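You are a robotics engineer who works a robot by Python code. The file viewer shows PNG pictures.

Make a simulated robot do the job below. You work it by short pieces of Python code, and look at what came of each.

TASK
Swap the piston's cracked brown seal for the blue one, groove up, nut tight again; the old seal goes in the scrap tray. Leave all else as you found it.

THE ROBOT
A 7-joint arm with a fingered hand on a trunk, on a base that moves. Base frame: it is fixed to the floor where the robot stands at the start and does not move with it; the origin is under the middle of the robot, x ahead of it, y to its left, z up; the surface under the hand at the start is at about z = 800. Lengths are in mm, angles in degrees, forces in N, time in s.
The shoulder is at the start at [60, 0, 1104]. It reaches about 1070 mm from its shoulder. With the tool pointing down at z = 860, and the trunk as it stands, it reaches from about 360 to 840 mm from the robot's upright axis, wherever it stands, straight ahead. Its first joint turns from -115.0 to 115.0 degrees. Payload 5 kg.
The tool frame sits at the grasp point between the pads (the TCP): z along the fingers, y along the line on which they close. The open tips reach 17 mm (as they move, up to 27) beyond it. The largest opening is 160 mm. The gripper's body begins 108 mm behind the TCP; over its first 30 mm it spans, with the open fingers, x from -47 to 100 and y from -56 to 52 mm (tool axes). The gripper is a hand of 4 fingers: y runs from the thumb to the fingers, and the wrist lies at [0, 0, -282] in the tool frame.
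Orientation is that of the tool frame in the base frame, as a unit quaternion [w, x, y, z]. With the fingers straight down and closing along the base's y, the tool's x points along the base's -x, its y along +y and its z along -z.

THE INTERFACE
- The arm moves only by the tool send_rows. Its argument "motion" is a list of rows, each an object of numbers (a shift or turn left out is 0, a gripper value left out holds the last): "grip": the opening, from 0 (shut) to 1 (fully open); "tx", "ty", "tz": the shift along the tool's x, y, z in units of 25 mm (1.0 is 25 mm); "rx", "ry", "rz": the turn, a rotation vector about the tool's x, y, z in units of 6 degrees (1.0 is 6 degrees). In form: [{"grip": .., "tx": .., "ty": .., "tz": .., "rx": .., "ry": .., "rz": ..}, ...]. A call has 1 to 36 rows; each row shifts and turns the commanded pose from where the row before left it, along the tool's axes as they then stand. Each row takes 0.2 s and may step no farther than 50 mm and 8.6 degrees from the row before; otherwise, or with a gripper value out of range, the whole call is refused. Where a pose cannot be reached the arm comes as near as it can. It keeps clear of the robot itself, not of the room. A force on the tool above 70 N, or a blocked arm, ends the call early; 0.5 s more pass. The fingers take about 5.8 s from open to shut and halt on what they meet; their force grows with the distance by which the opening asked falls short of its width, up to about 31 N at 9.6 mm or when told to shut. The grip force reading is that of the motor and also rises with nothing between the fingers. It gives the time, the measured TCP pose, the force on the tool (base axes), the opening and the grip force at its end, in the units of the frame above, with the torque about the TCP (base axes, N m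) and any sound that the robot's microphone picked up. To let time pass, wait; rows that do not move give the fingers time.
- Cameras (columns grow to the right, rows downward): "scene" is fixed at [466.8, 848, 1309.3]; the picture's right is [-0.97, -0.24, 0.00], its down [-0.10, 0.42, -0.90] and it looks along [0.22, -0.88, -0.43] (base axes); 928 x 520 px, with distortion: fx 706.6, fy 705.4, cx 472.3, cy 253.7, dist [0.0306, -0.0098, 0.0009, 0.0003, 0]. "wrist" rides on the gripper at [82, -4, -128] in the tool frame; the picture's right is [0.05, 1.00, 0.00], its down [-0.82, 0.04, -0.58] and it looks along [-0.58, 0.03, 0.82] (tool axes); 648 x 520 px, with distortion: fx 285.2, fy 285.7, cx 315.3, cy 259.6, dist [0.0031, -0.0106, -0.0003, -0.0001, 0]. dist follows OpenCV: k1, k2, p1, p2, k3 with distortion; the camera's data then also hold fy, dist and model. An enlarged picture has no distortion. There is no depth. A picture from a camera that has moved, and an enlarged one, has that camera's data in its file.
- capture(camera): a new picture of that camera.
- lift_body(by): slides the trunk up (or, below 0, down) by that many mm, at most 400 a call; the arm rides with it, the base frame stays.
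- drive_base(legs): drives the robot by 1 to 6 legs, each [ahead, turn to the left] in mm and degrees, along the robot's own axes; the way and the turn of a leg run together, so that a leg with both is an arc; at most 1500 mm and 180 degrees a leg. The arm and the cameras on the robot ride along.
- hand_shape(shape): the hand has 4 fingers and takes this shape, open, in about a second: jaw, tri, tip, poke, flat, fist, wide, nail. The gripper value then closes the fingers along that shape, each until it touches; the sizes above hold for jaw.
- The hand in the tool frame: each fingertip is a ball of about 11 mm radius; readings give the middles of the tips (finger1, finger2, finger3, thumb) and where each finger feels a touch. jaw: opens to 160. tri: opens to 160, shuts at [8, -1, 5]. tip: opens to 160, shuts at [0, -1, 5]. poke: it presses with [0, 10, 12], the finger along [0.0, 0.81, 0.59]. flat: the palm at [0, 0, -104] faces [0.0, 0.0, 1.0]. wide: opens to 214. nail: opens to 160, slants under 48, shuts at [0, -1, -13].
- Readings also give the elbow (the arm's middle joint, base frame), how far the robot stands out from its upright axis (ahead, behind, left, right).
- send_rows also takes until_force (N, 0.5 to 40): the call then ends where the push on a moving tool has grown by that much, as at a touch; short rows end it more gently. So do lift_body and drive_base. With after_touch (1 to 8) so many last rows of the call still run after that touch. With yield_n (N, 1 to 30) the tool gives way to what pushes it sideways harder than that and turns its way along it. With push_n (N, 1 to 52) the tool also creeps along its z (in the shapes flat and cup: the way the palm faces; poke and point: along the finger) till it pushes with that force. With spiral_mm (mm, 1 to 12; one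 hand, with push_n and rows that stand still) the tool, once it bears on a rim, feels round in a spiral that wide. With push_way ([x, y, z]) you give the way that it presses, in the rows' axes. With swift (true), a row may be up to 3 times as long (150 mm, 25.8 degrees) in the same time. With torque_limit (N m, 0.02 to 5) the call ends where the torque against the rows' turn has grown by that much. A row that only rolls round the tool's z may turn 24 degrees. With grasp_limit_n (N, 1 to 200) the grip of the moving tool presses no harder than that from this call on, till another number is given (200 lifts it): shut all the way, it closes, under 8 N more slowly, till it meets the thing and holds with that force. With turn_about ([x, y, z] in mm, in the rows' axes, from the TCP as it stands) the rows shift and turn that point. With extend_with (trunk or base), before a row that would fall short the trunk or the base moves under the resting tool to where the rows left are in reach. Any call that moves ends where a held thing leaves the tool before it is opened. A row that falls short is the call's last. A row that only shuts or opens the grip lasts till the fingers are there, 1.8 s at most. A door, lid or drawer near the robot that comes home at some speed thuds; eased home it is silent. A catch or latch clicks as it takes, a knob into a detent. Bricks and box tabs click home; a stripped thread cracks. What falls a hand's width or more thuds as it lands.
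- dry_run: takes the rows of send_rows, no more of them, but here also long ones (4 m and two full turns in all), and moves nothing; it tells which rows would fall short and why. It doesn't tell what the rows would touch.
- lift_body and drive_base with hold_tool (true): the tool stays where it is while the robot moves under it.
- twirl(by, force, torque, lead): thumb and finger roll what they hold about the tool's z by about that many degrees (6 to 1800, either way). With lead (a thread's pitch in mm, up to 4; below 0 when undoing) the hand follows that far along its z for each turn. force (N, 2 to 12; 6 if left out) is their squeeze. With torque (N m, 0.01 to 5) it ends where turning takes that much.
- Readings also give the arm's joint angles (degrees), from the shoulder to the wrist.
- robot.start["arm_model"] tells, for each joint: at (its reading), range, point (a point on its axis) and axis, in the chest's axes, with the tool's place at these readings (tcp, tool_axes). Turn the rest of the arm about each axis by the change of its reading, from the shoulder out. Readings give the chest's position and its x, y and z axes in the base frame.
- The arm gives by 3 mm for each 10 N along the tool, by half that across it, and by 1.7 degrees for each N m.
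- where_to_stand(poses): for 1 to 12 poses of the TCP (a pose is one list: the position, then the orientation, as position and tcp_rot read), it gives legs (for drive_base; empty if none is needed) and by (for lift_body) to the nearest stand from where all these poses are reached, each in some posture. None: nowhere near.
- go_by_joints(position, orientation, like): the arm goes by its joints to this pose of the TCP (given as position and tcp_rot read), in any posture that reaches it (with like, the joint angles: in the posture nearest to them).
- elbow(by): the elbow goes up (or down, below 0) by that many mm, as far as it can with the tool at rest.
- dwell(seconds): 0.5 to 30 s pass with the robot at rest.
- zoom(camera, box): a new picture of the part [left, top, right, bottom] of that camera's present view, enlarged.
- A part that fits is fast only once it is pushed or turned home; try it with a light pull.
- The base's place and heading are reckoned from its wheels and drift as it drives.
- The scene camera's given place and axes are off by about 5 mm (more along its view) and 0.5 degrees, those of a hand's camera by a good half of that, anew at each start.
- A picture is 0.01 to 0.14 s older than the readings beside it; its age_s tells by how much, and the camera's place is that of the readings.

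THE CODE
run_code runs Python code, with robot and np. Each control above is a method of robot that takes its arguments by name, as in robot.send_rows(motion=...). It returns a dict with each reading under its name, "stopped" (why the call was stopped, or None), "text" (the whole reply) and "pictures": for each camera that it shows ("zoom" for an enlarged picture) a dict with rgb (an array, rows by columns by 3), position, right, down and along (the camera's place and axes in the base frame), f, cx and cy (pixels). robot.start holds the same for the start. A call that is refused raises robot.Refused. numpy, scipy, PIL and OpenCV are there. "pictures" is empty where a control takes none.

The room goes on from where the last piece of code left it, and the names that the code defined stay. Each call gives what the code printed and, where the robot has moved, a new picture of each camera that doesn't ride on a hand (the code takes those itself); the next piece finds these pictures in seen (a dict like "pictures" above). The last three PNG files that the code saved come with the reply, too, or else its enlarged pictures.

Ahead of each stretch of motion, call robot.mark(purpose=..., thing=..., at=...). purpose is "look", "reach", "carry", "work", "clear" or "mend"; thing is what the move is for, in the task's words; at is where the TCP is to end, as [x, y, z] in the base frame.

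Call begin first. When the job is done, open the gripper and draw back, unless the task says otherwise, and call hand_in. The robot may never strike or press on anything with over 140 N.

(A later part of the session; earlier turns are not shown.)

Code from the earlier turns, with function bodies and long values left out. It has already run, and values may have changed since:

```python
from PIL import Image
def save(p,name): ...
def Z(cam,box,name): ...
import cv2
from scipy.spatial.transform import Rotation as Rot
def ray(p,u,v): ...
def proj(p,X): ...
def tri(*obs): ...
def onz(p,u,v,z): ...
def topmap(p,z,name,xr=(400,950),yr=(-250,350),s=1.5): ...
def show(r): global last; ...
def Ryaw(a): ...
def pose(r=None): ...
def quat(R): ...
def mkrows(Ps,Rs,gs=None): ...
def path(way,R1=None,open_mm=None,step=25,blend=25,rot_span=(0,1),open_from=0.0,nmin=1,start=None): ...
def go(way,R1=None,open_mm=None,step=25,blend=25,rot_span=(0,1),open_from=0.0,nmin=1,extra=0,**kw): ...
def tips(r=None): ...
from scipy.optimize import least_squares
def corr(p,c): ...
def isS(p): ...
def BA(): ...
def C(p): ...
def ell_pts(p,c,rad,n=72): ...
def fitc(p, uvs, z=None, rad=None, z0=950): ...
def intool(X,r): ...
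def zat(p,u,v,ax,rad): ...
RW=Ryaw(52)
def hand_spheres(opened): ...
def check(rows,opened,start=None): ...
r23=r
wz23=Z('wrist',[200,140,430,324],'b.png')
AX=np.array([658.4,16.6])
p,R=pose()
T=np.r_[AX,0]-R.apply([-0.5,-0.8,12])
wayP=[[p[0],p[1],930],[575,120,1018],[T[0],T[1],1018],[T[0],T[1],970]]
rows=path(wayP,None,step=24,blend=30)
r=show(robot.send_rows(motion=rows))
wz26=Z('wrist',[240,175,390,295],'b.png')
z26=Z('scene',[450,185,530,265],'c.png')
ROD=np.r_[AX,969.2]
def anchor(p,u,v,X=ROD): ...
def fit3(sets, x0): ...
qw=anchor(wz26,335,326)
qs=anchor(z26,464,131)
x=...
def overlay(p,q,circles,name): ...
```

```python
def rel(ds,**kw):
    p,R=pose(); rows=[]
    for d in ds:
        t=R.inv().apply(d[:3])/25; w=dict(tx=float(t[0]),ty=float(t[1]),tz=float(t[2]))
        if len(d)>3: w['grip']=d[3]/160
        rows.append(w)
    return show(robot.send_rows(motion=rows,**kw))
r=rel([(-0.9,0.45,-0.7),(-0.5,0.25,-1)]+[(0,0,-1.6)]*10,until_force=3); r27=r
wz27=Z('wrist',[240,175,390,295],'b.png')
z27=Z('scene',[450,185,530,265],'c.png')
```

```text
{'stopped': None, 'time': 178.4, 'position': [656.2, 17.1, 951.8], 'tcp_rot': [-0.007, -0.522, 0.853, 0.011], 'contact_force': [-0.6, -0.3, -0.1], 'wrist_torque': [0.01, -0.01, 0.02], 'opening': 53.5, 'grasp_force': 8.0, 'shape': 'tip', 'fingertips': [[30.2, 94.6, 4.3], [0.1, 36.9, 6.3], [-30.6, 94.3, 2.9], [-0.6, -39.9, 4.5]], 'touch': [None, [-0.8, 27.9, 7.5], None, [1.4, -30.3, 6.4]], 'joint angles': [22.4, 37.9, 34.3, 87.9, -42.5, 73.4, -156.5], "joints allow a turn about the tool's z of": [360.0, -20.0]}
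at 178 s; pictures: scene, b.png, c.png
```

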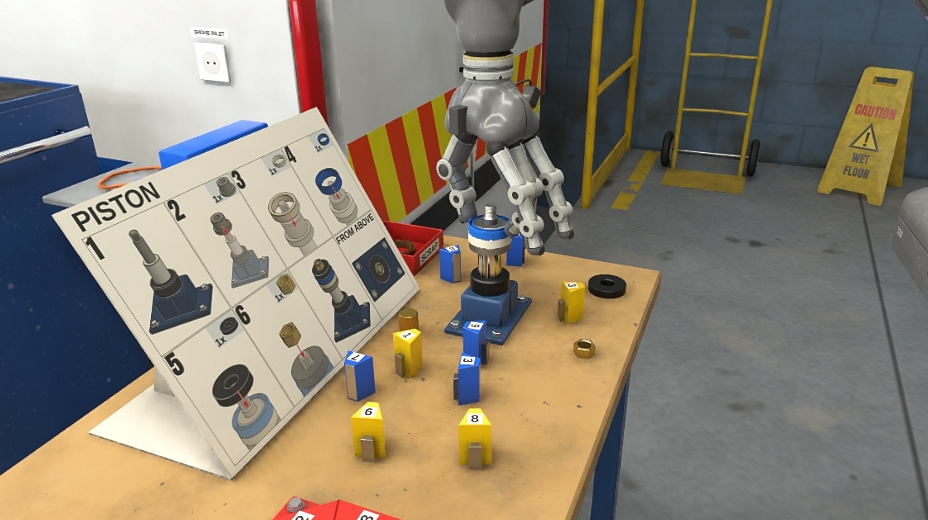

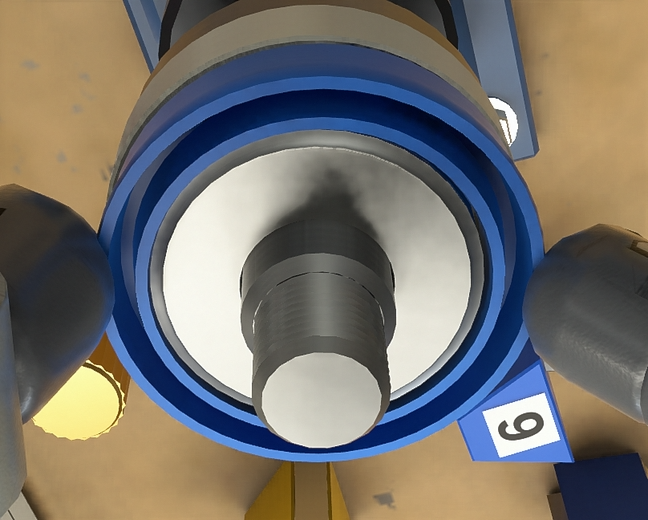

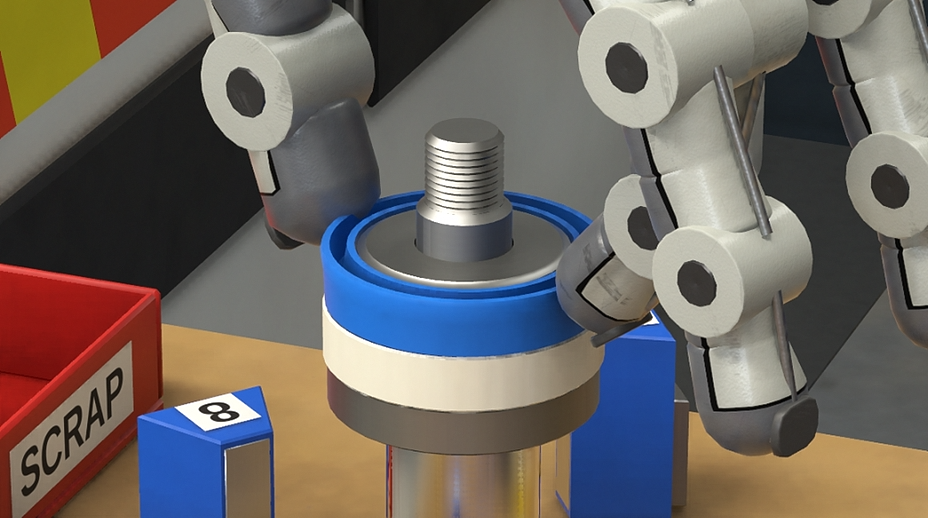

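```python
robot.mark(purpose='work',thing='blue seal',at=[656.5,17,950])
r=rel([(0,0,-0.8)]*4,until_force=3)
robot.mark(purpose='clear',thing='blue seal',at=[656.5,17,1005])
r=rel([(0,0,0,69),(0,0,6),(0,0,13),(0,0,18)]); r28=r
z28=Z('scene',[450,185,530,265],'a.png')
p,R=pose()
RW2=RW*Rot.from_euler('x',-1.4,degrees=True)
T=np.r_[504.3,-102.5,0]-RW2.apply([-0.4,-0.8,6])
robot.mark(purpose='reach',thing='black washer',at=[T[0],T[1],817])
rows=path([[p[0],p[1],1020],[T[0]+5,T[1]+5,1015],[T[0],T[1],836]],RW2,66,step=32,blend=55,rot_span=(0.1,0.7)); check(rows,True)
r=show(robot.send_rows(motion=rows)); r29=r
wz29=Z('wrist',[200,140,430,324],'b.png')
z29=Z('scene',[560,230,670,320],'c.png')
```

```text
{'stopped': "stopped in row 4: the force on the tool changed by as much as was asked; the commanded pose now lies on the row's line, as far along as the tool got", 'time': 179.8, 'position': [656.7, 16.9, 951.1], 'tcp_rot': [-0.006, -0.522, 0.853, 0.011], 'contact_force': [-1.1, -0.4, 2.2], 'wrist_torque': [-0.01, 0.02, 0.01], 'opening': 53.5, 'grasp_force': 8.2, 'shape': 'tip', 'fingertips': [[30.2, 94.6, 4.3], [0.1, 36.9, 6.3], [-30.6, 94.3, 2.9], [-0.6, -39.9, 4.5]], 'touch': [None, [-1.8, 28.4, 7.7], None, [0.7, -29.7, 6.3]], 'joint angles': [22.4, 38.0, 34.2, 87.9, -42.5, 73.4, -156.6], "joints allow a turn about the tool's z of": [360.0, -20.0], 'stopped in row 4': "the force on the tool changed by as much as was asked; the commanded pose now lies on the row's line, as far along as the tool got"}
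{'stopped': None, 'time': 181.9, 'position': [659.0, 17.6, 989.5], 'tcp_rot': [-0.006, -0.522, 0.853, 0.01], 'contact_force': [0.0, 0.0, 0.0], 'wrist_torque': [0.02, 0.01, -0.01], 'opening': 68.4, 'grasp_force': 0.0, 'shape': 'tip', 'fingertips': [[30.7, 123.1, -12.3], [-0.1, 44.6, 6.2], [-30.6, 125.0, -14.5], [-0.7, -47.1, 4.1]], 'joint angles': [22.5, 35.5, 34.7, 85.6, -42.5, 78.5, -159.6], "joints allow a turn about the tool's z of": [360.0, -20.0]}
[[ 659   18 1004  162   26  141]
 [ 648   10 1016  175   35  151]
 [ 631   -4 1018  191   40  150]
 [ 610  -20 1018  207   51  147]
 [ 588  -36 1018  227   70  147]
 [ 565  -54 1017  249   91  146]
 [ 541  -73 1015  272  114  149]
 [ 519  -89 1002  289  134  145]
 [ 508  -98  975  288  141  128]
 [ 507  -99  946  278  142  105]
 [ 506 -100  918  266  129   87]
 [ 505 -101  892  258  119   75]
 [ 504 -101  870  253  112   70]
 [ 504 -102  851  249  109   70]
 [ 504 -102  836  246  108   67]]
{'stopped': None, 'time': 185.3, 'position': [500.2, -101.0, 832.4], 'tcp_rot': [-0.007, -0.44, 0.898, 0.014], 'contact_force': [-1.2, -0.5, 0.8], 'wrist_torque': [0.01, -0.02, -0.04], 'opening': 66.0, 'grasp_force': 0.1, 'shape': 'tip', 'fingertips': [[30.7, 123.1, -12.3], [0.4, 43.5, 5.7], [-30.3, 123.5, -13.0], [-0.7, -46.2, 3.9]], 'joint angles': [36.6, 31.1, 27.0, 119.7, -33.1, 41.6, -147.2], "joints allow a turn about the tool's z of": [360.0, -40.0]}
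at 185 s; pictures: scene, a.png, b.png, c.png
```

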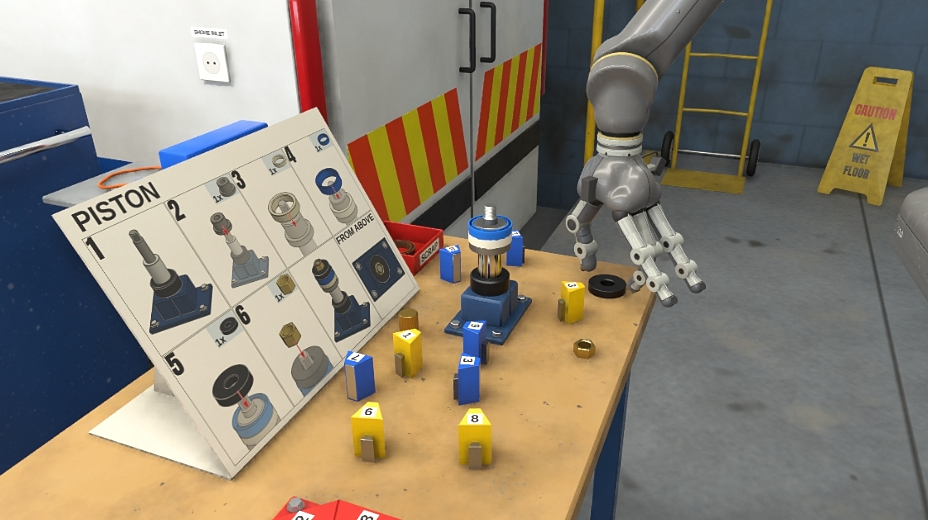

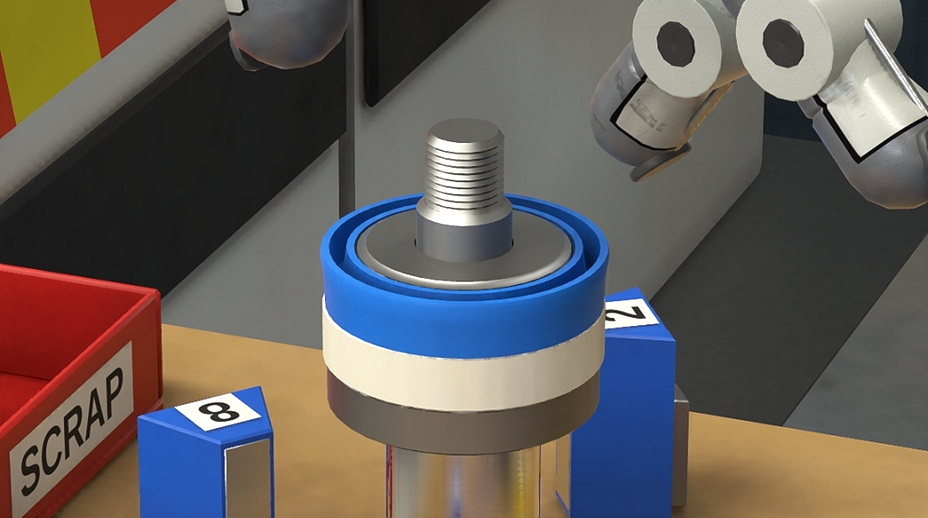

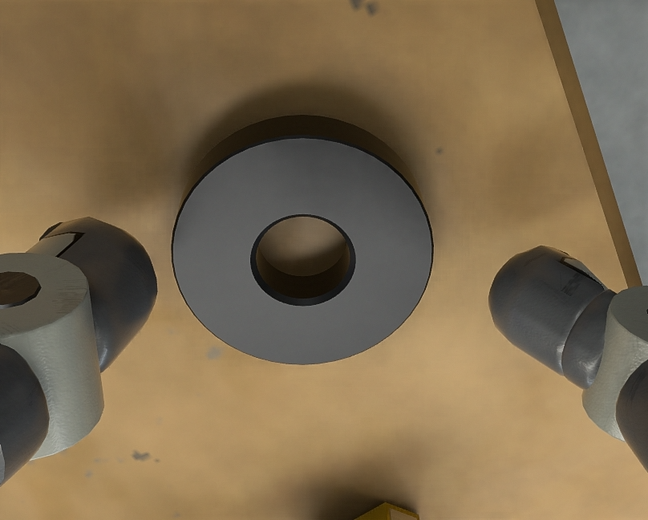

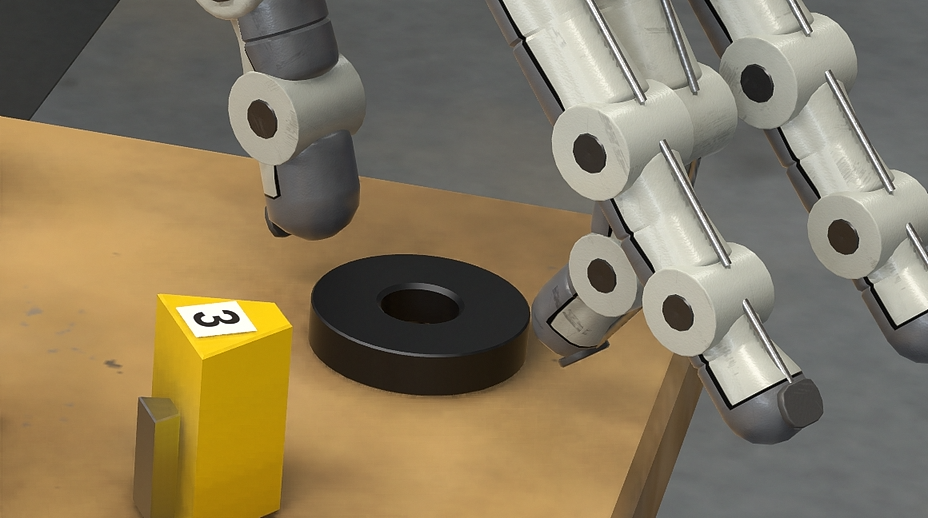

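```python
rim=[(303,137),(172,250),(433,252),(302,365),(212,332),(393,332)]
a=fitc(C(wz29),rim,z=811.8); print(a,intool(a[0],r29)); b=fitc(C(wz29),rim,rad=27.4); print(b,intool(b[0],r29))
c=fitc(C(wz23),[(323,150),(175,272),(470,275),(321,402),(220,364),(425,364)],z=812.3); print('seal ref',c,intool(c[0],r23))
p,R=pose(r29)
d=(a[0]+b[0])/2-(p+R.apply([-0.3,-0.9,6])); print(d)
r=rel([(d[0]*.6,d[1]*.6,-2),(d[0]*.4,d[1]*.4,-3.5),(0,0,-3.5,62)]+[(0,0,-1.4)]*8,until_force=4); r30=r
wz30=Z('wrist',[200,140,430,324],'b.png')
z30=Z('scene',[560,230,670,320],'c.png')
```

```text
(array([ 506.35, -103.05,  811.8 ]), np.float64(27.78), np.float64(0.09)) [-2.15 -6.76 20.4 ]
(array([ 505.68, -104.03,  813.86]), np.float64(27.4), np.float64(0.09)) [-0.97 -6.76 18.34]
seal ref (array([541.68, 162.36, 812.3 ]), np.float64(28.76), np.float64(0.2)) [ 1.01 -2.54  6.09]
[  5.0696127   -2.33969338 -13.5446971 ]
{'stopped': "stopped in row 11: the force on the tool changed by as much as was asked; the commanded pose now lies on the row's line, as far along as the tool got", 'time': 188.0, 'position': [505.5, -107.2, 820.1], 'tcp_rot': [-0.005, -0.439, 0.898, 0.011], 'contact_force': [0.7, 0.5, 2.1], 'wrist_torque': [-0.06, -0.07, -0.01], 'opening': 62.0, 'grasp_force': 0.1, 'shape': 'tip', 'fingertips': [[29.9, 124.6, -14.8], [0.1, 41.6, 5.4], [-29.9, 121.9, -12.6], [-0.3, -42.5, 3.2]], 'touch': [None, None, None, [0.0, -49.5, 17.7]], 'joint angles': [36.0, 33.1, 25.9, 118.7, -34.0, 40.2, -146.2], "joints allow a turn about the tool's z of": [360.0, -40.0], 'stopped in row 11': "the force on the tool changed by as much as was asked; the commanded pose now lies on the row's line, as far along as the tool got"}
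at 188 s; pictures: scene, b.png, c.png
```

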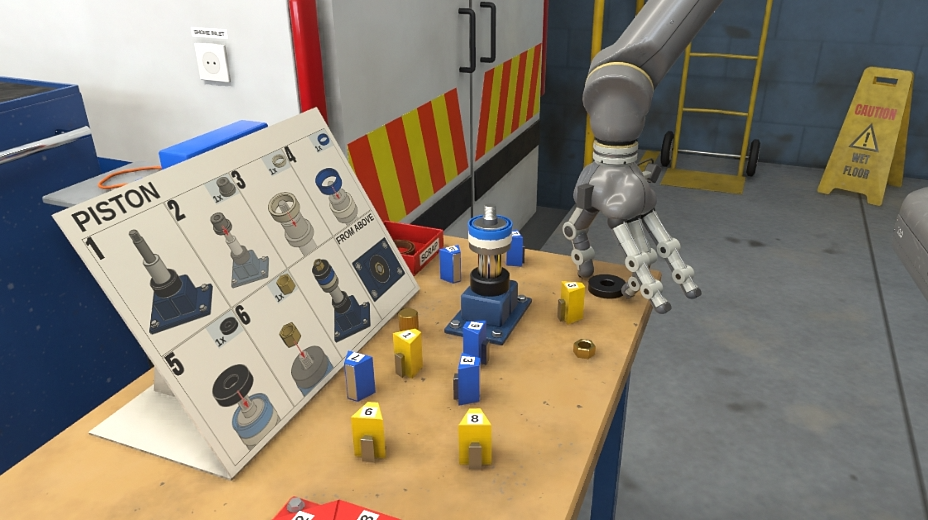

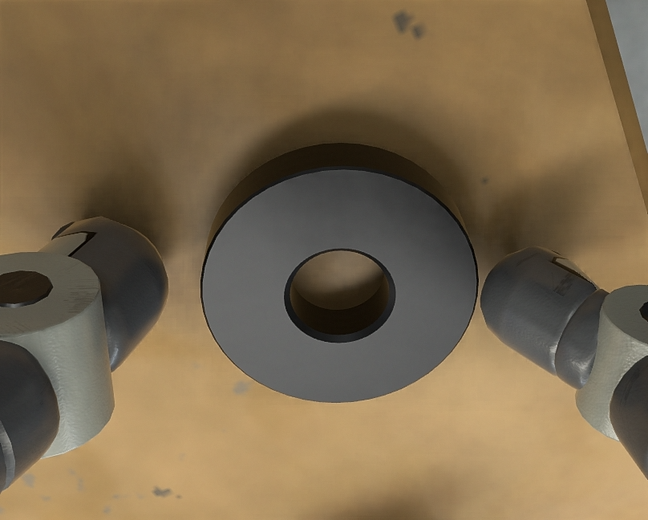

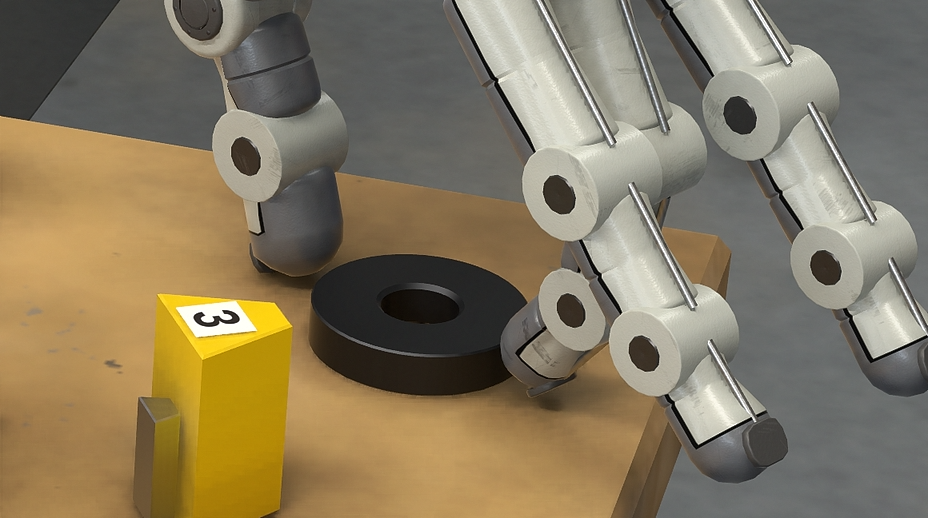

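```python
b=fitc(C(wz30),[(340,165),(201,285),(479,285),(338,402),(240,366),(438,366)],rad=27.6); print(b,intool(b[0],r30))
rows=[dict(tx=-0.6/25,ty=1.5/25,rx=0.2/6),dict(tx=-0.5/25,ty=1.3/25,tz=0.6/25,rx=0.2/6),dict(grip=42/160),dict(tx=0),dict(tx=0)]
r=show(robot.send_rows(motion=rows,grasp_limit_n=12)); r31=r
wz31=Z('wrist',[200,140,430,324],'b.png')
z31=Z('scene',[560,230,670,320],'c.png')
```

```text
(array([ 418.58, -252.79, 1084.79]), np.float64(27.6), np.float64(0.14)) [ 168.1   -14.43 -265.23]
{'stopped': None, 'time': 190.1, 'position': [505.1, -104.7, 818.6], 'tcp_rot': [-0.004, -0.438, 0.899, 0.01], 'contact_force': [0.6, -1.0, 2.5], 'mean force': [0.55, -0.37, 1.63], 'wrist_torque': [-0.07, -0.05, 0.02], 'opening': 50.2, 'grasp_force': 11.8, 'shape': 'tip', 'fingertips': [[30.0, 104.2, 1.0], [0.1, 33.3, 6.3], [-30.3, 101.2, 1.6], [0.3, -37.6, 3.6]], 'touch': [None, [0.7, 25.1, 8.0], None, [-1.1, -30.2, 7.8]], 'joint angles': [35.6, 32.8, 25.7, 119.3, -34.1, 39.5, -145.3], "joints allow a turn about the tool's z of": [360.0, -40.0]}
at 190 s; pictures: scene, b.png, c.png
```

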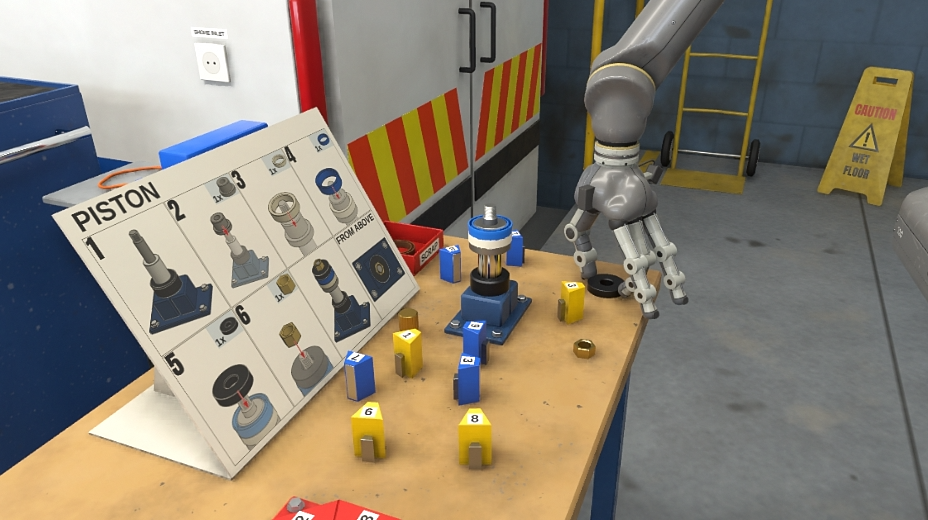

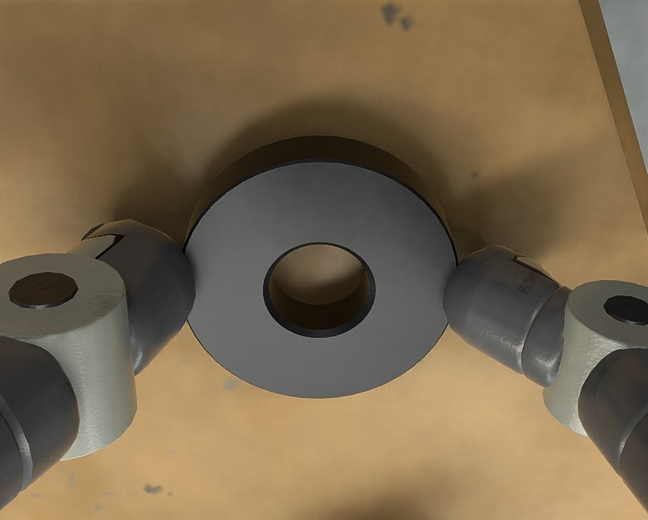

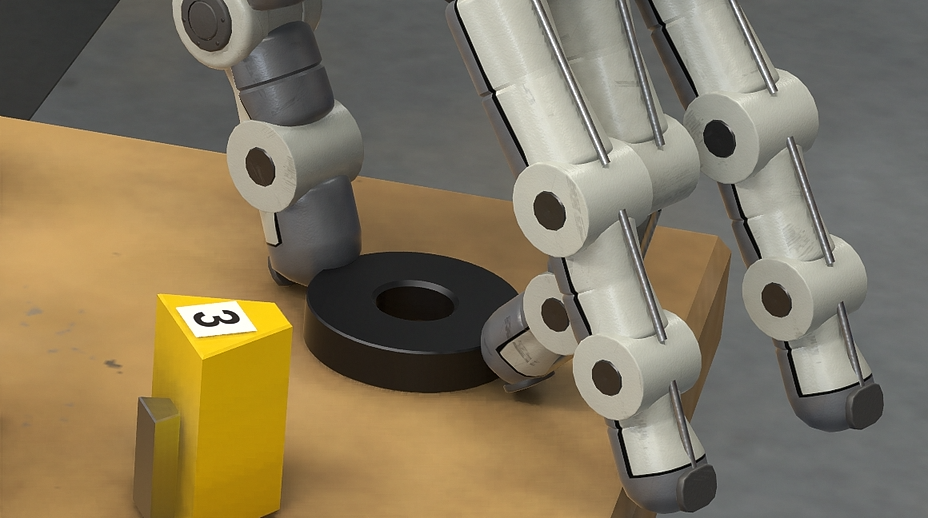

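```python
robot.mark(purpose='carry',thing='black washer',at=[658,17,964])
r=rel([(0,0,2),(0,0,4),(0,0,6),(0,0,7),(0,0,7)]); r32=r
wz32=Z('wrist',[200,140,430,324],'b.png')
z32=Z('scene',[560,215,670,305],'c.png')
```

```text
{'stopped': None, 'time': 191.6, 'position': [502.9, -102.4, 844.6], 'tcp_rot': [-0.005, -0.44, 0.898, 0.01], 'contact_force': [-0.4, -0.8, -2.1], 'wrist_torque': [0.0, 0.02, 0.02], 'opening': 43.0, 'grasp_force': 4.3, 'shape': 'tip', 'fingertips': [[30.3, 94.1, 4.2], [0.6, 32.5, 6.1], [-29.7, 95.6, 5.1], [-0.3, -33.8, 3.8]], 'touch': [None, [2.9, 29.6, 17.1], None, [-1.1, -22.7, 6.4]], 'joint angles': [37.3, 29.7, 27.7, 119.5, -32.8, 42.7, -148.0], "joints allow a turn about the tool's z of": [360.0, -40.0]}
at 192 s; pictures: scene, b.png, c.png
```

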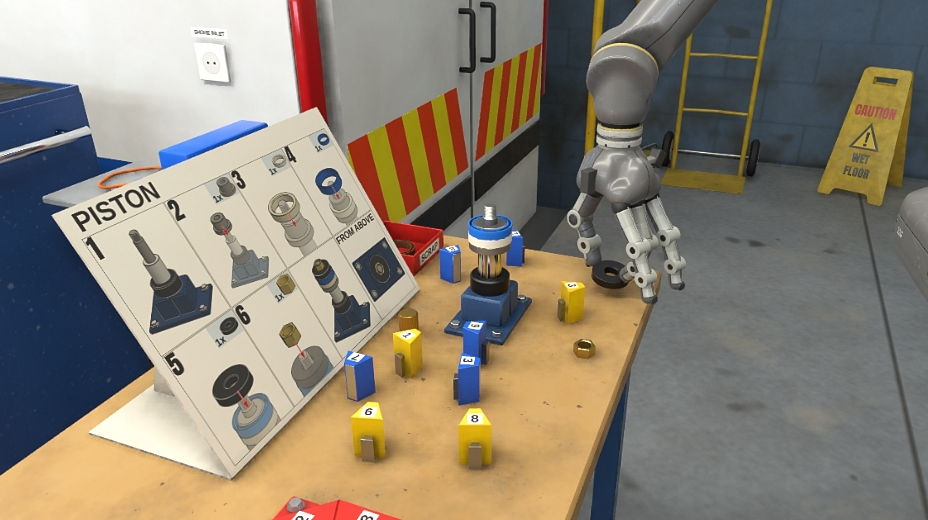

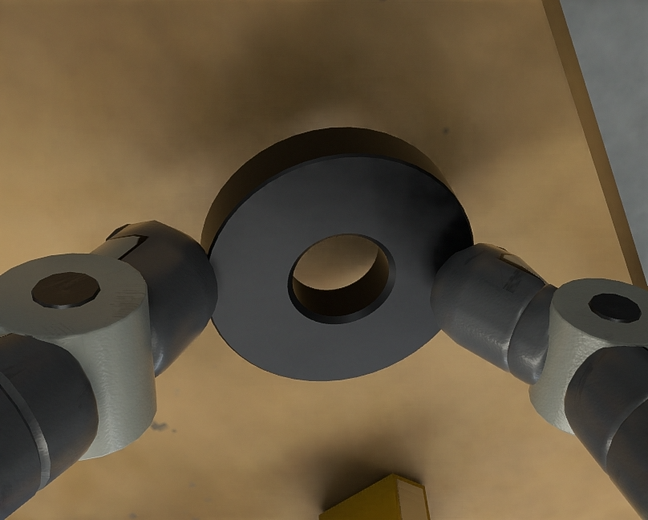

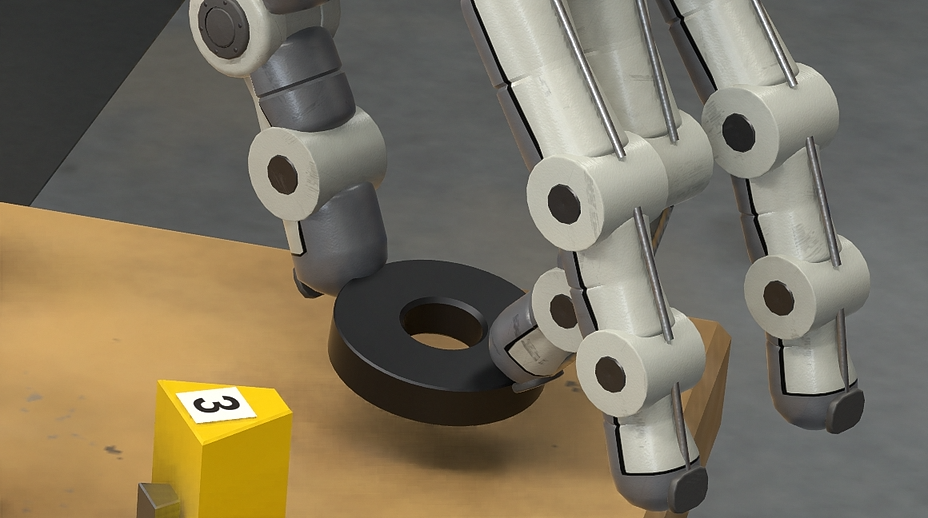

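```python
robot.mark(purpose='mend',thing='black washer',at=[504,-103,822])
r=rel([(0,0,-2),(0,0,-3.5),(0,0,-4),(0,0,-3.5)]+[(0,0,-2)]*5,until_force=2.5)
r=rel([(0,0,0,64),(0,0,3),(0,0,5)]); r33=r
wz33=Z('wrist',[200,140,430,324],'b.png')
z33=Z('scene',[560,230,670,320],'c.png')
```

```text
{'stopped': 'stopped in row 3: the held thing left the tool; the commanded pose is now the measured one', 'time': 192.4, 'position': [503.8, -102.7, 838.4], 'tcp_rot': [-0.006, -0.438, 0.899, 0.012], 'contact_force': [0.1, 0.5, 1.0], 'wrist_torque': [0.03, -0.01, -0.02], 'opening': 40.7, 'grasp_force': 0.2, 'shape': 'tip', 'fingertips': [[29.8, 122.4, -11.8], [0.0, 30.6, 5.5], [-29.2, 119.6, -10.9], [0.2, -34.0, 4.4]], 'joint angles': [36.9, 30.5, 27.3, 119.4, -33.1, 42.1, -147.4], "joints allow a turn about the tool's z of": [360.0, -40.0], 'stopped in row 3': 'the held thing left the tool; the commanded pose is now the measured one'}
{'stopped': None, 'time': 193.8, 'position': [504.0, -101.2, 845.3], 'tcp_rot': [-0.004, -0.438, 0.899, 0.009], 'contact_force': [1.4, 0.4, -0.2], 'wrist_torque': [0.0, -0.01, 0.02], 'opening': 62.9, 'grasp_force': 0.1, 'shape': 'tip', 'fingertips': [[30.5, 122.9, -13.4], [0.4, 41.8, 6.5], [-29.5, 124.3, -14.8], [0.0, -44.4, 4.0]], 'joint angles': [37.2, 29.6, 27.8, 119.6, -32.7, 42.9, -148.0], "joints allow a turn about the tool's z of": [360.0, -40.0]}
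at 194 s; pictures: scene, b.png, c.png
```

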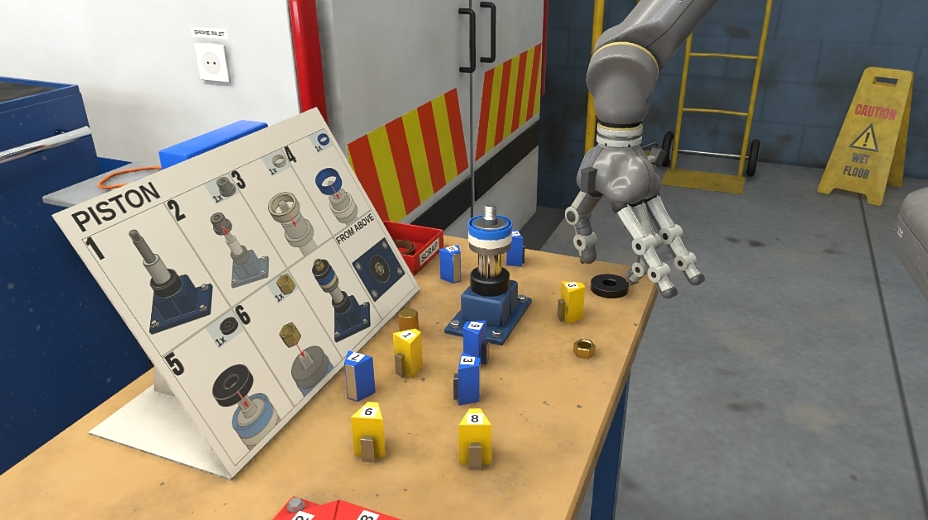

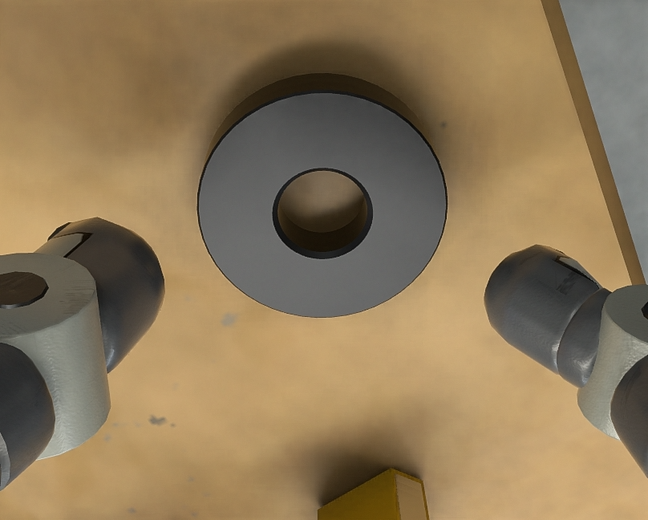

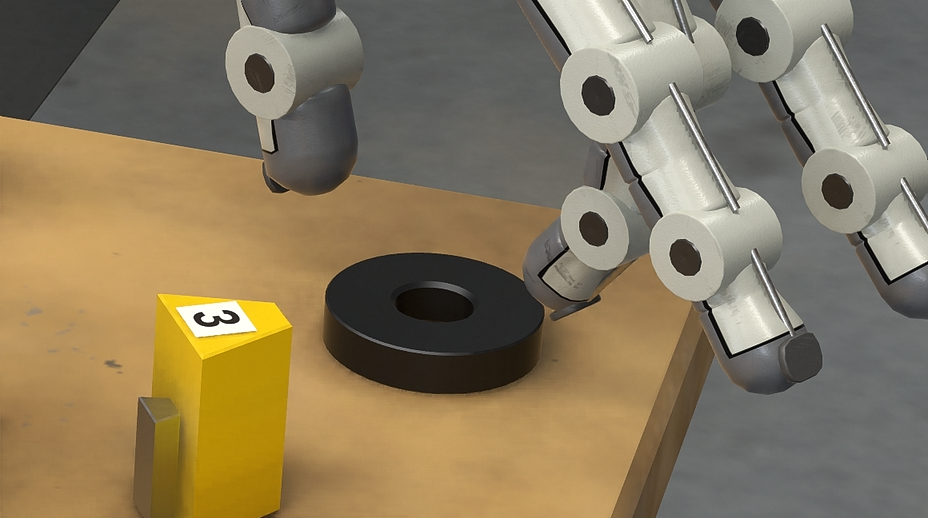

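```python
robot.mark(purpose='mend',thing='black washer',at=[503,-103,806])
r=show(robot.hand_shape(shape='nail'))
r=show(robot.send_rows(motion=[dict(grip=110/160),dict(grip=70/160),dict(grip=57/160)],grasp_limit_n=12)); r34=r
wz34=Z('wrist',[200,140,430,324],'b.png')
z34=Z('scene',[560,220,670,310],'c.png')
rim=[(322,92),(197,202),(448,204),(321,318),(235,284),(410,284)]
a=fitc(C(wz33),rim,z=811.5); print(a,intool(a[0],r33)); b=fitc(C(wz33),rim,rad=27.5,z0=812); print(b,intool(b[0],r33))
```

```text
{'stopped': None, 'time': 194.7, 'position': [503.9, -101.2, 845.0], 'tcp_rot': [-0.005, -0.439, 0.898, 0.01], 'contact_force': [-0.2, -0.2, 0.5], 'wrist_torque': [0.01, 0.05, 0.0], 'opening': 159.0, 'grasp_force': 0.0, 'shape': 'nail', 'fingertips': [[30.5, 122.9, -13.4], [0.9, 89.0, 6.2], [-29.5, 124.3, -14.8], [0.0, -90.4, 4.4]], 'joint angles': [37.2, 29.6, 27.8, 119.5, -32.7, 42.9, -148.0]}
{'stopped': None, 'time': 198.8, 'position': [503.9, -101.2, 845.0], 'tcp_rot': [-0.005, -0.439, 0.898, 0.01], 'contact_force': [0.0, -0.4, 1.4], 'mean force': [0.04, -0.14, 0.03], 'wrist_torque': [0.01, 0.0, 0.01], 'opening': 57.2, 'grasp_force': 0.1, 'shape': 'nail', 'fingertips': [[30.5, 120.7, -10.5], [0.3, 39.1, -5.2], [-30.7, 123.3, -13.3], [0.3, -40.2, -6.5]], 'joint angles': [37.2, 29.6, 27.8, 119.5, -32.7, 42.9, -148.0], "joints allow a turn about the tool's z of": [360.0, -40.0]}
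(array([ 502.69, -103.27,  811.5 ]), np.float64(27.93), np.float64(0.19)) [ 2.46 -0.91 33.79]
(array([ 502.  , -104.34,  814.04]), np.float64(27.5), np.float64(0.19)) [ 3.73 -0.98 31.24]
at 199 s; pictures: scene, b.png, c.png
```

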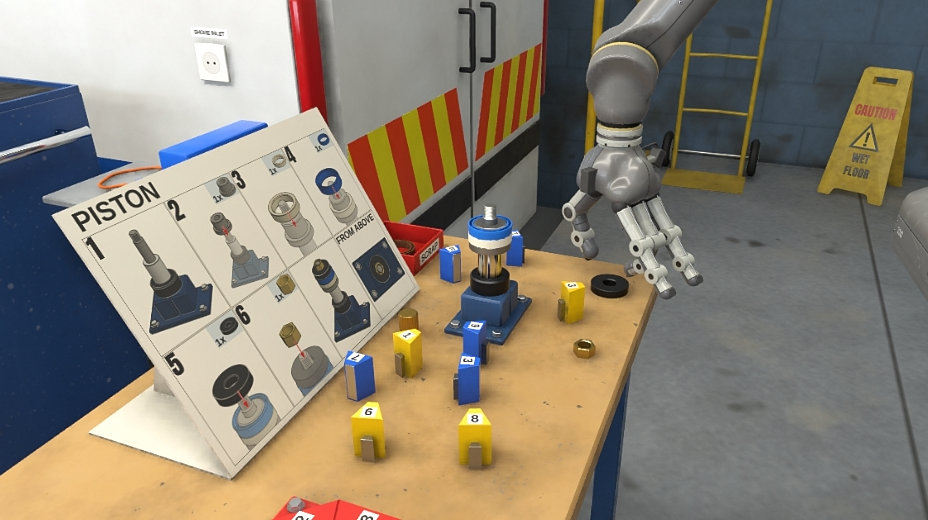

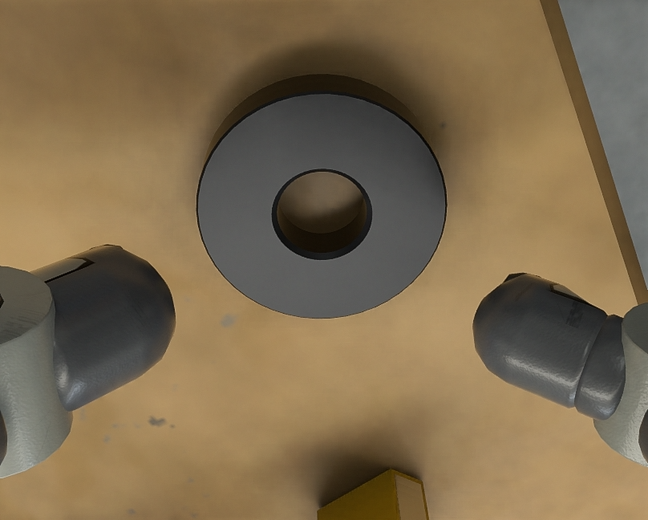

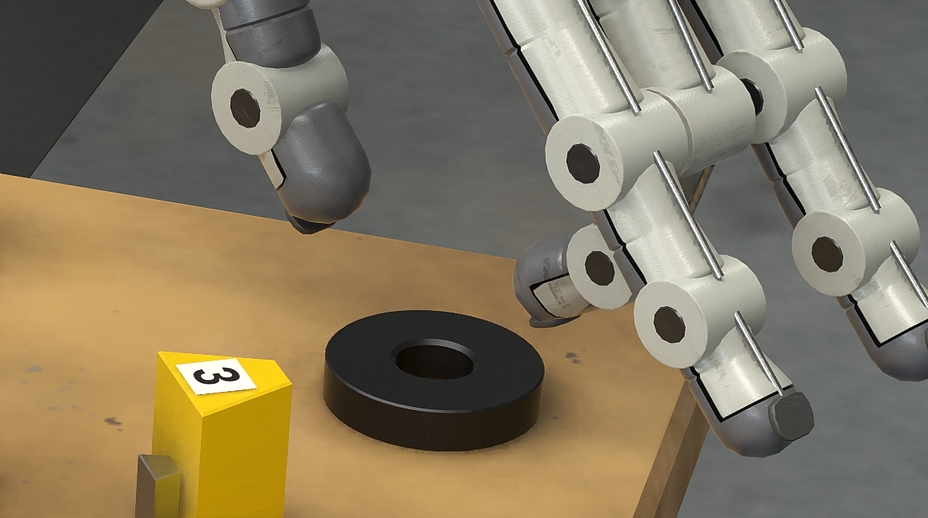

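```python
RW3=Ryaw(70)
T=np.r_[502.4,-103.7,0]-RW3.apply([-0.3,-0.8,0])
r=go([[T[0],T[1],830],[T[0],T[1],820]],RW3,step=8,blend=6,rot_span=(0,0.75)); r35=r
wz35=Z('wrist',[200,140,430,324],'b.png')
z35=Z('scene',[560,230,670,320],'c.png'); print(T)
```

```text
{'stopped': None, 'time': 200.2, 'position': [500.8, -104.4, 820.3], 'tcp_rot': [0.0, -0.572, 0.82, 0.003], 'contact_force': [-0.2, 0.9, 0.1], 'wrist_torque': [0.03, -0.01, -0.01], 'opening': 56.7, 'grasp_force': 0.2, 'shape': 'nail', 'fingertips': [[29.9, 125.9, -14.7], [0.3, 39.1, -5.2], [-29.4, 122.1, -12.9], [0.2, -40.9, -7.5]], 'joint angles': [38.9, 32.6, 29.4, 120.7, -38.1, 39.1, -159.3], "joints allow a turn about the tool's z of": [360.0, -30.0]}
[ 501.54563986 -103.70829167    0.        ]
at 200 s; pictures: scene, b.png, c.png
```

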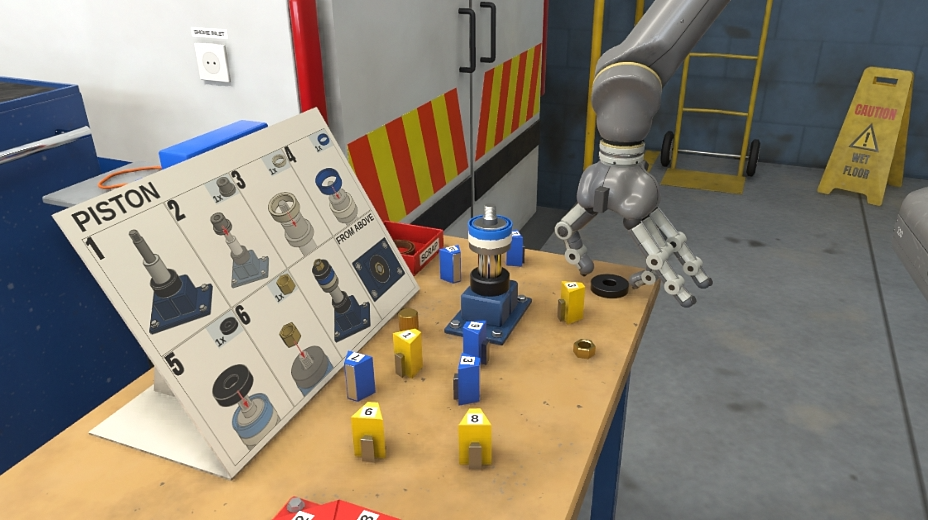

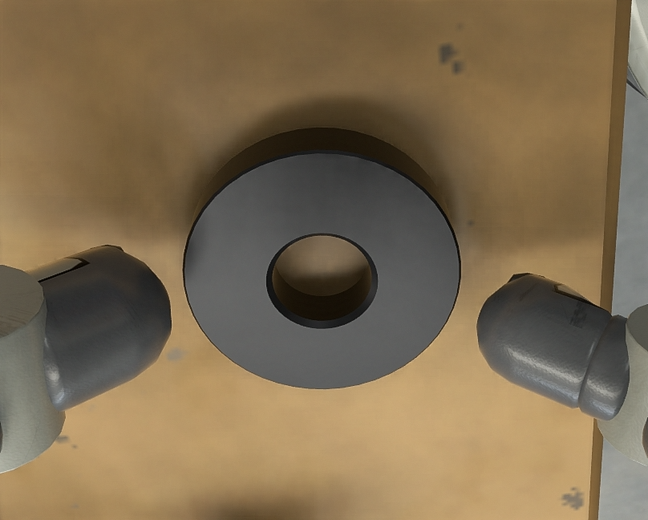

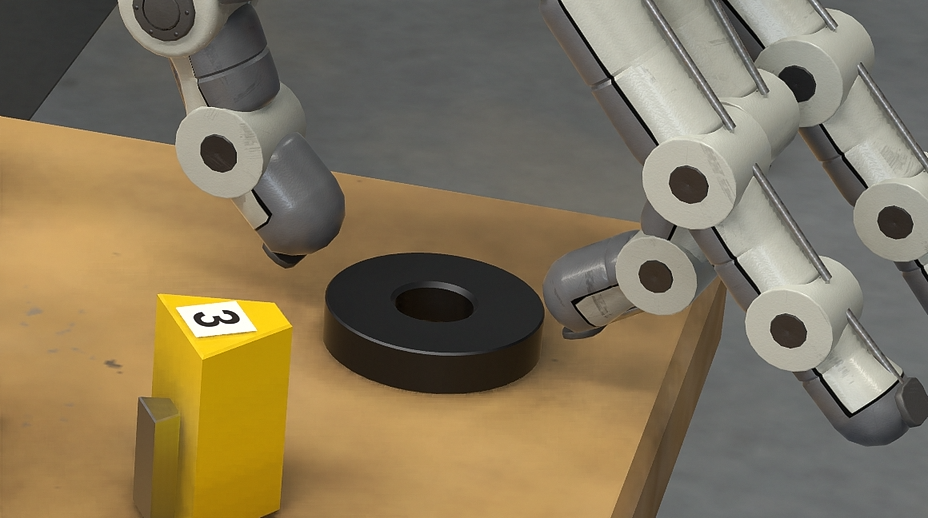

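```python
rim=[(323,151),(183,266),(461,268),(322,389),(224,352),(421,352)]
b=fitc(C(wz35),rim,rad=27.7,z0=812); e=intool(b[0],r35); print(b,e)
dx=float(np.clip(e[0]+0.2,-2,2)); 
r=show(robot.send_rows(motion=[dict(tx=dx/25,ty=-0.4/25,tz=3/25),dict(tz=3/25)]+[dict(tz=1.8/25)]*6,until_force=3)); r36=r
z36=Z('scene',[560,230,670,320],'a.png')
r=show(robot.send_rows(motion=[dict(grip=53.5/160)]+[dict(tx=0)]*6,push_n=5,grasp_limit_n=12)); r37=r
wz37=Z('wrist',[200,140,430,324],'b.png')
z37=Z('scene',[560,230,670,320],'c.png')
```

```text
(array([ 502.76, -104.47,  811.19]), np.float64(27.7), np.float64(0.16)) [-0.58 -1.91  9.1 ]
{'stopped': "stopped in row 8: the force on the tool changed by as much as was asked; the commanded pose now lies on the row's line, as far along as the tool got", 'time': 202.4, 'position': [501.9, -105.6, 809.1], 'tcp_rot': [0.0, -0.571, 0.821, 0.002], 'contact_force': [0.0, -0.2, 0.4], 'wrist_torque': [-0.02, -0.04, -0.02], 'opening': 56.6, 'grasp_force': 0.1, 'shape': 'nail', 'fingertips': [[29.9, 125.9, -14.7], [0.3, 39.1, -5.2], [-29.4, 122.1, -12.9], [0.2, -40.9, -7.5]], 'touch': [None, None, None, [4.2, -39.4, 8.3]], 'joint angles': [37.9, 34.2, 28.2, 120.5, -39.1, 37.3, -157.7], "joints allow a turn about the tool's z of": [360.0, -30.0], 'stopped in row 8': "the force on the tool changed by as much as was asked; the commanded pose now lies on the row's line, as far along as the tool got"}
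{'stopped': None, 'time': 204.3, 'position': [502.6, -104.5, 805.3], 'tcp_rot': [0.001, -0.572, 0.82, 0.0], 'contact_force': [1.4, 0.4, 5.8], 'mean force': [0.73, 0.33, 3.25], 'wrist_torque': [0.02, 0.03, 0.01], 'opening': 53.8, 'grasp_force': 1.7, 'shape': 'nail', 'fingertips': [[30.0, 110.2, -4.2], [0.0, 35.6, -6.9], [-30.1, 109.4, -2.5], [0.6, -39.3, -8.8]], 'touch': [None, [-0.1, 29.4, 0.0], None, [2.1, -31.0, -1.1]], 'joint angles': [37.5, 34.6, 27.8, 120.6, -39.5, 36.7, -157.0], "joints allow a turn about the tool's z of": [360.0, -30.0]}
at 204 s; pictures: scene, a.png, b.png, c.png
```

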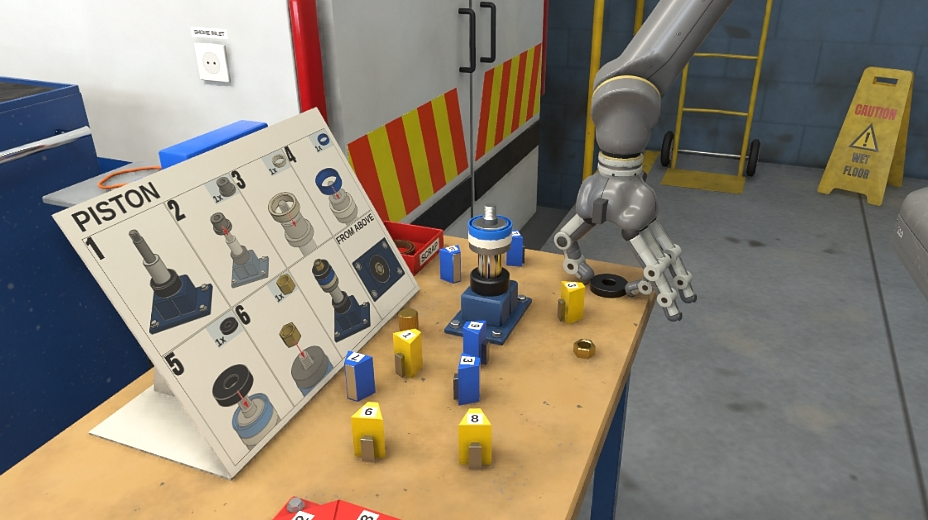

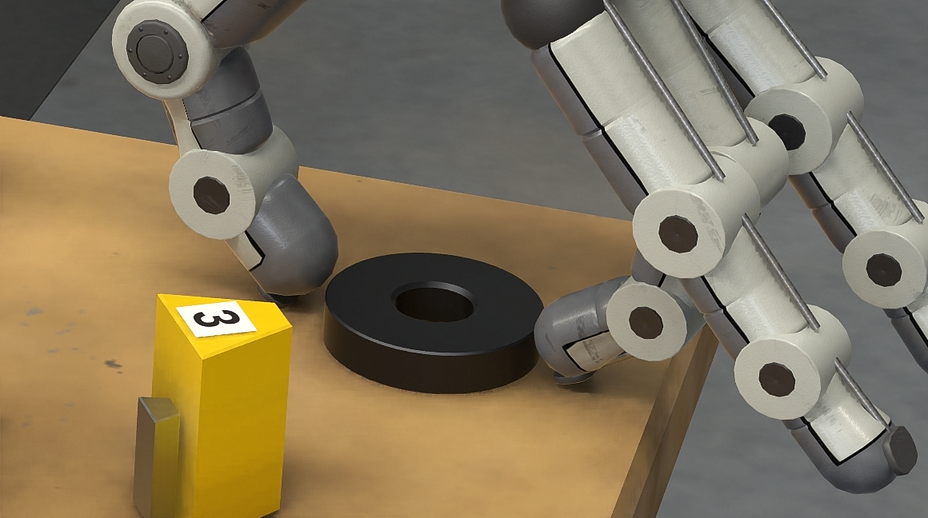

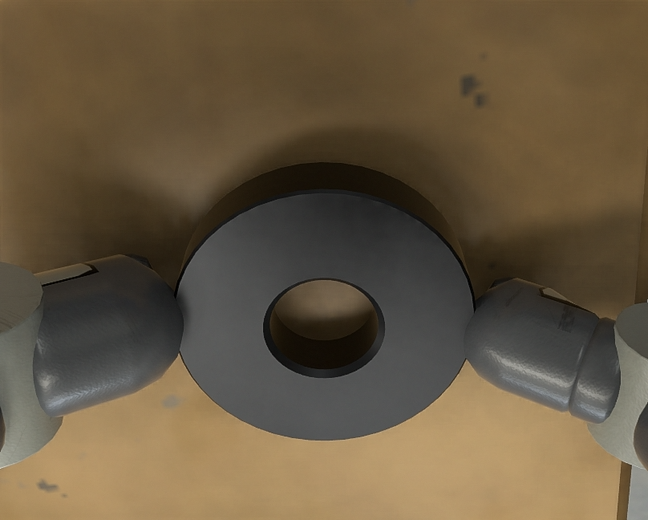

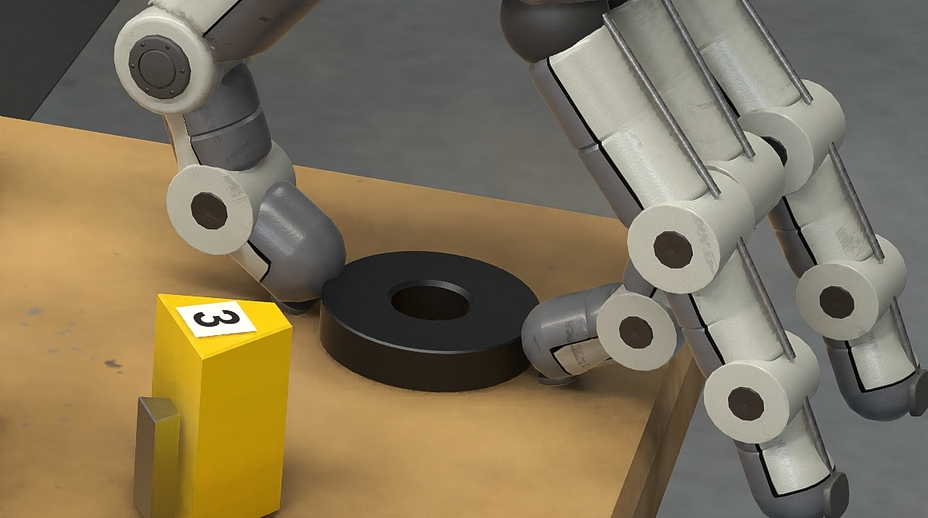

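```python
r=show(robot.send_rows(motion=[dict(grip=50.3/160,tz=1.5/25)]+[dict(tx=0)]*6+[dict(grip=47/160,tz=1/25)]+[dict(tx=0)]*6,push_n=9,grasp_limit_n=16)); r38=r
wz38=Z('wrist',[200,140,430,324],'b.png')
z38=Z('scene',[560,230,670,320],'c.png')
```

```text
{'stopped': None, 'time': 207.6, 'position': [501.4, -105.1, 801.2], 'tcp_rot': [0.001, -0.572, 0.82, 0.001], 'contact_force': [0.9, 1.8, 7.4], 'mean force': [0.56, -0.12, 8.03], 'wrist_torque': [-0.06, 0.02, -0.03], 'opening': 50.0, 'grasp_force': 10.8, 'shape': 'nail', 'fingertips': [[30.1, 93.2, 5.1], [0.5, 34.6, -10.5], [-30.1, 95.9, 4.5], [0.2, -38.2, -12.7]], 'touch': [None, [0.2, 28.3, -7.3], None, [1.2, -28.0, -8.6]], 'joint angles': [37.3, 35.0, 27.5, 120.5, -39.7, 36.3, -156.7], "joints allow a turn about the tool's z of": [360.0, -30.0]}
at 208 s; pictures: scene, b.png, c.png
```

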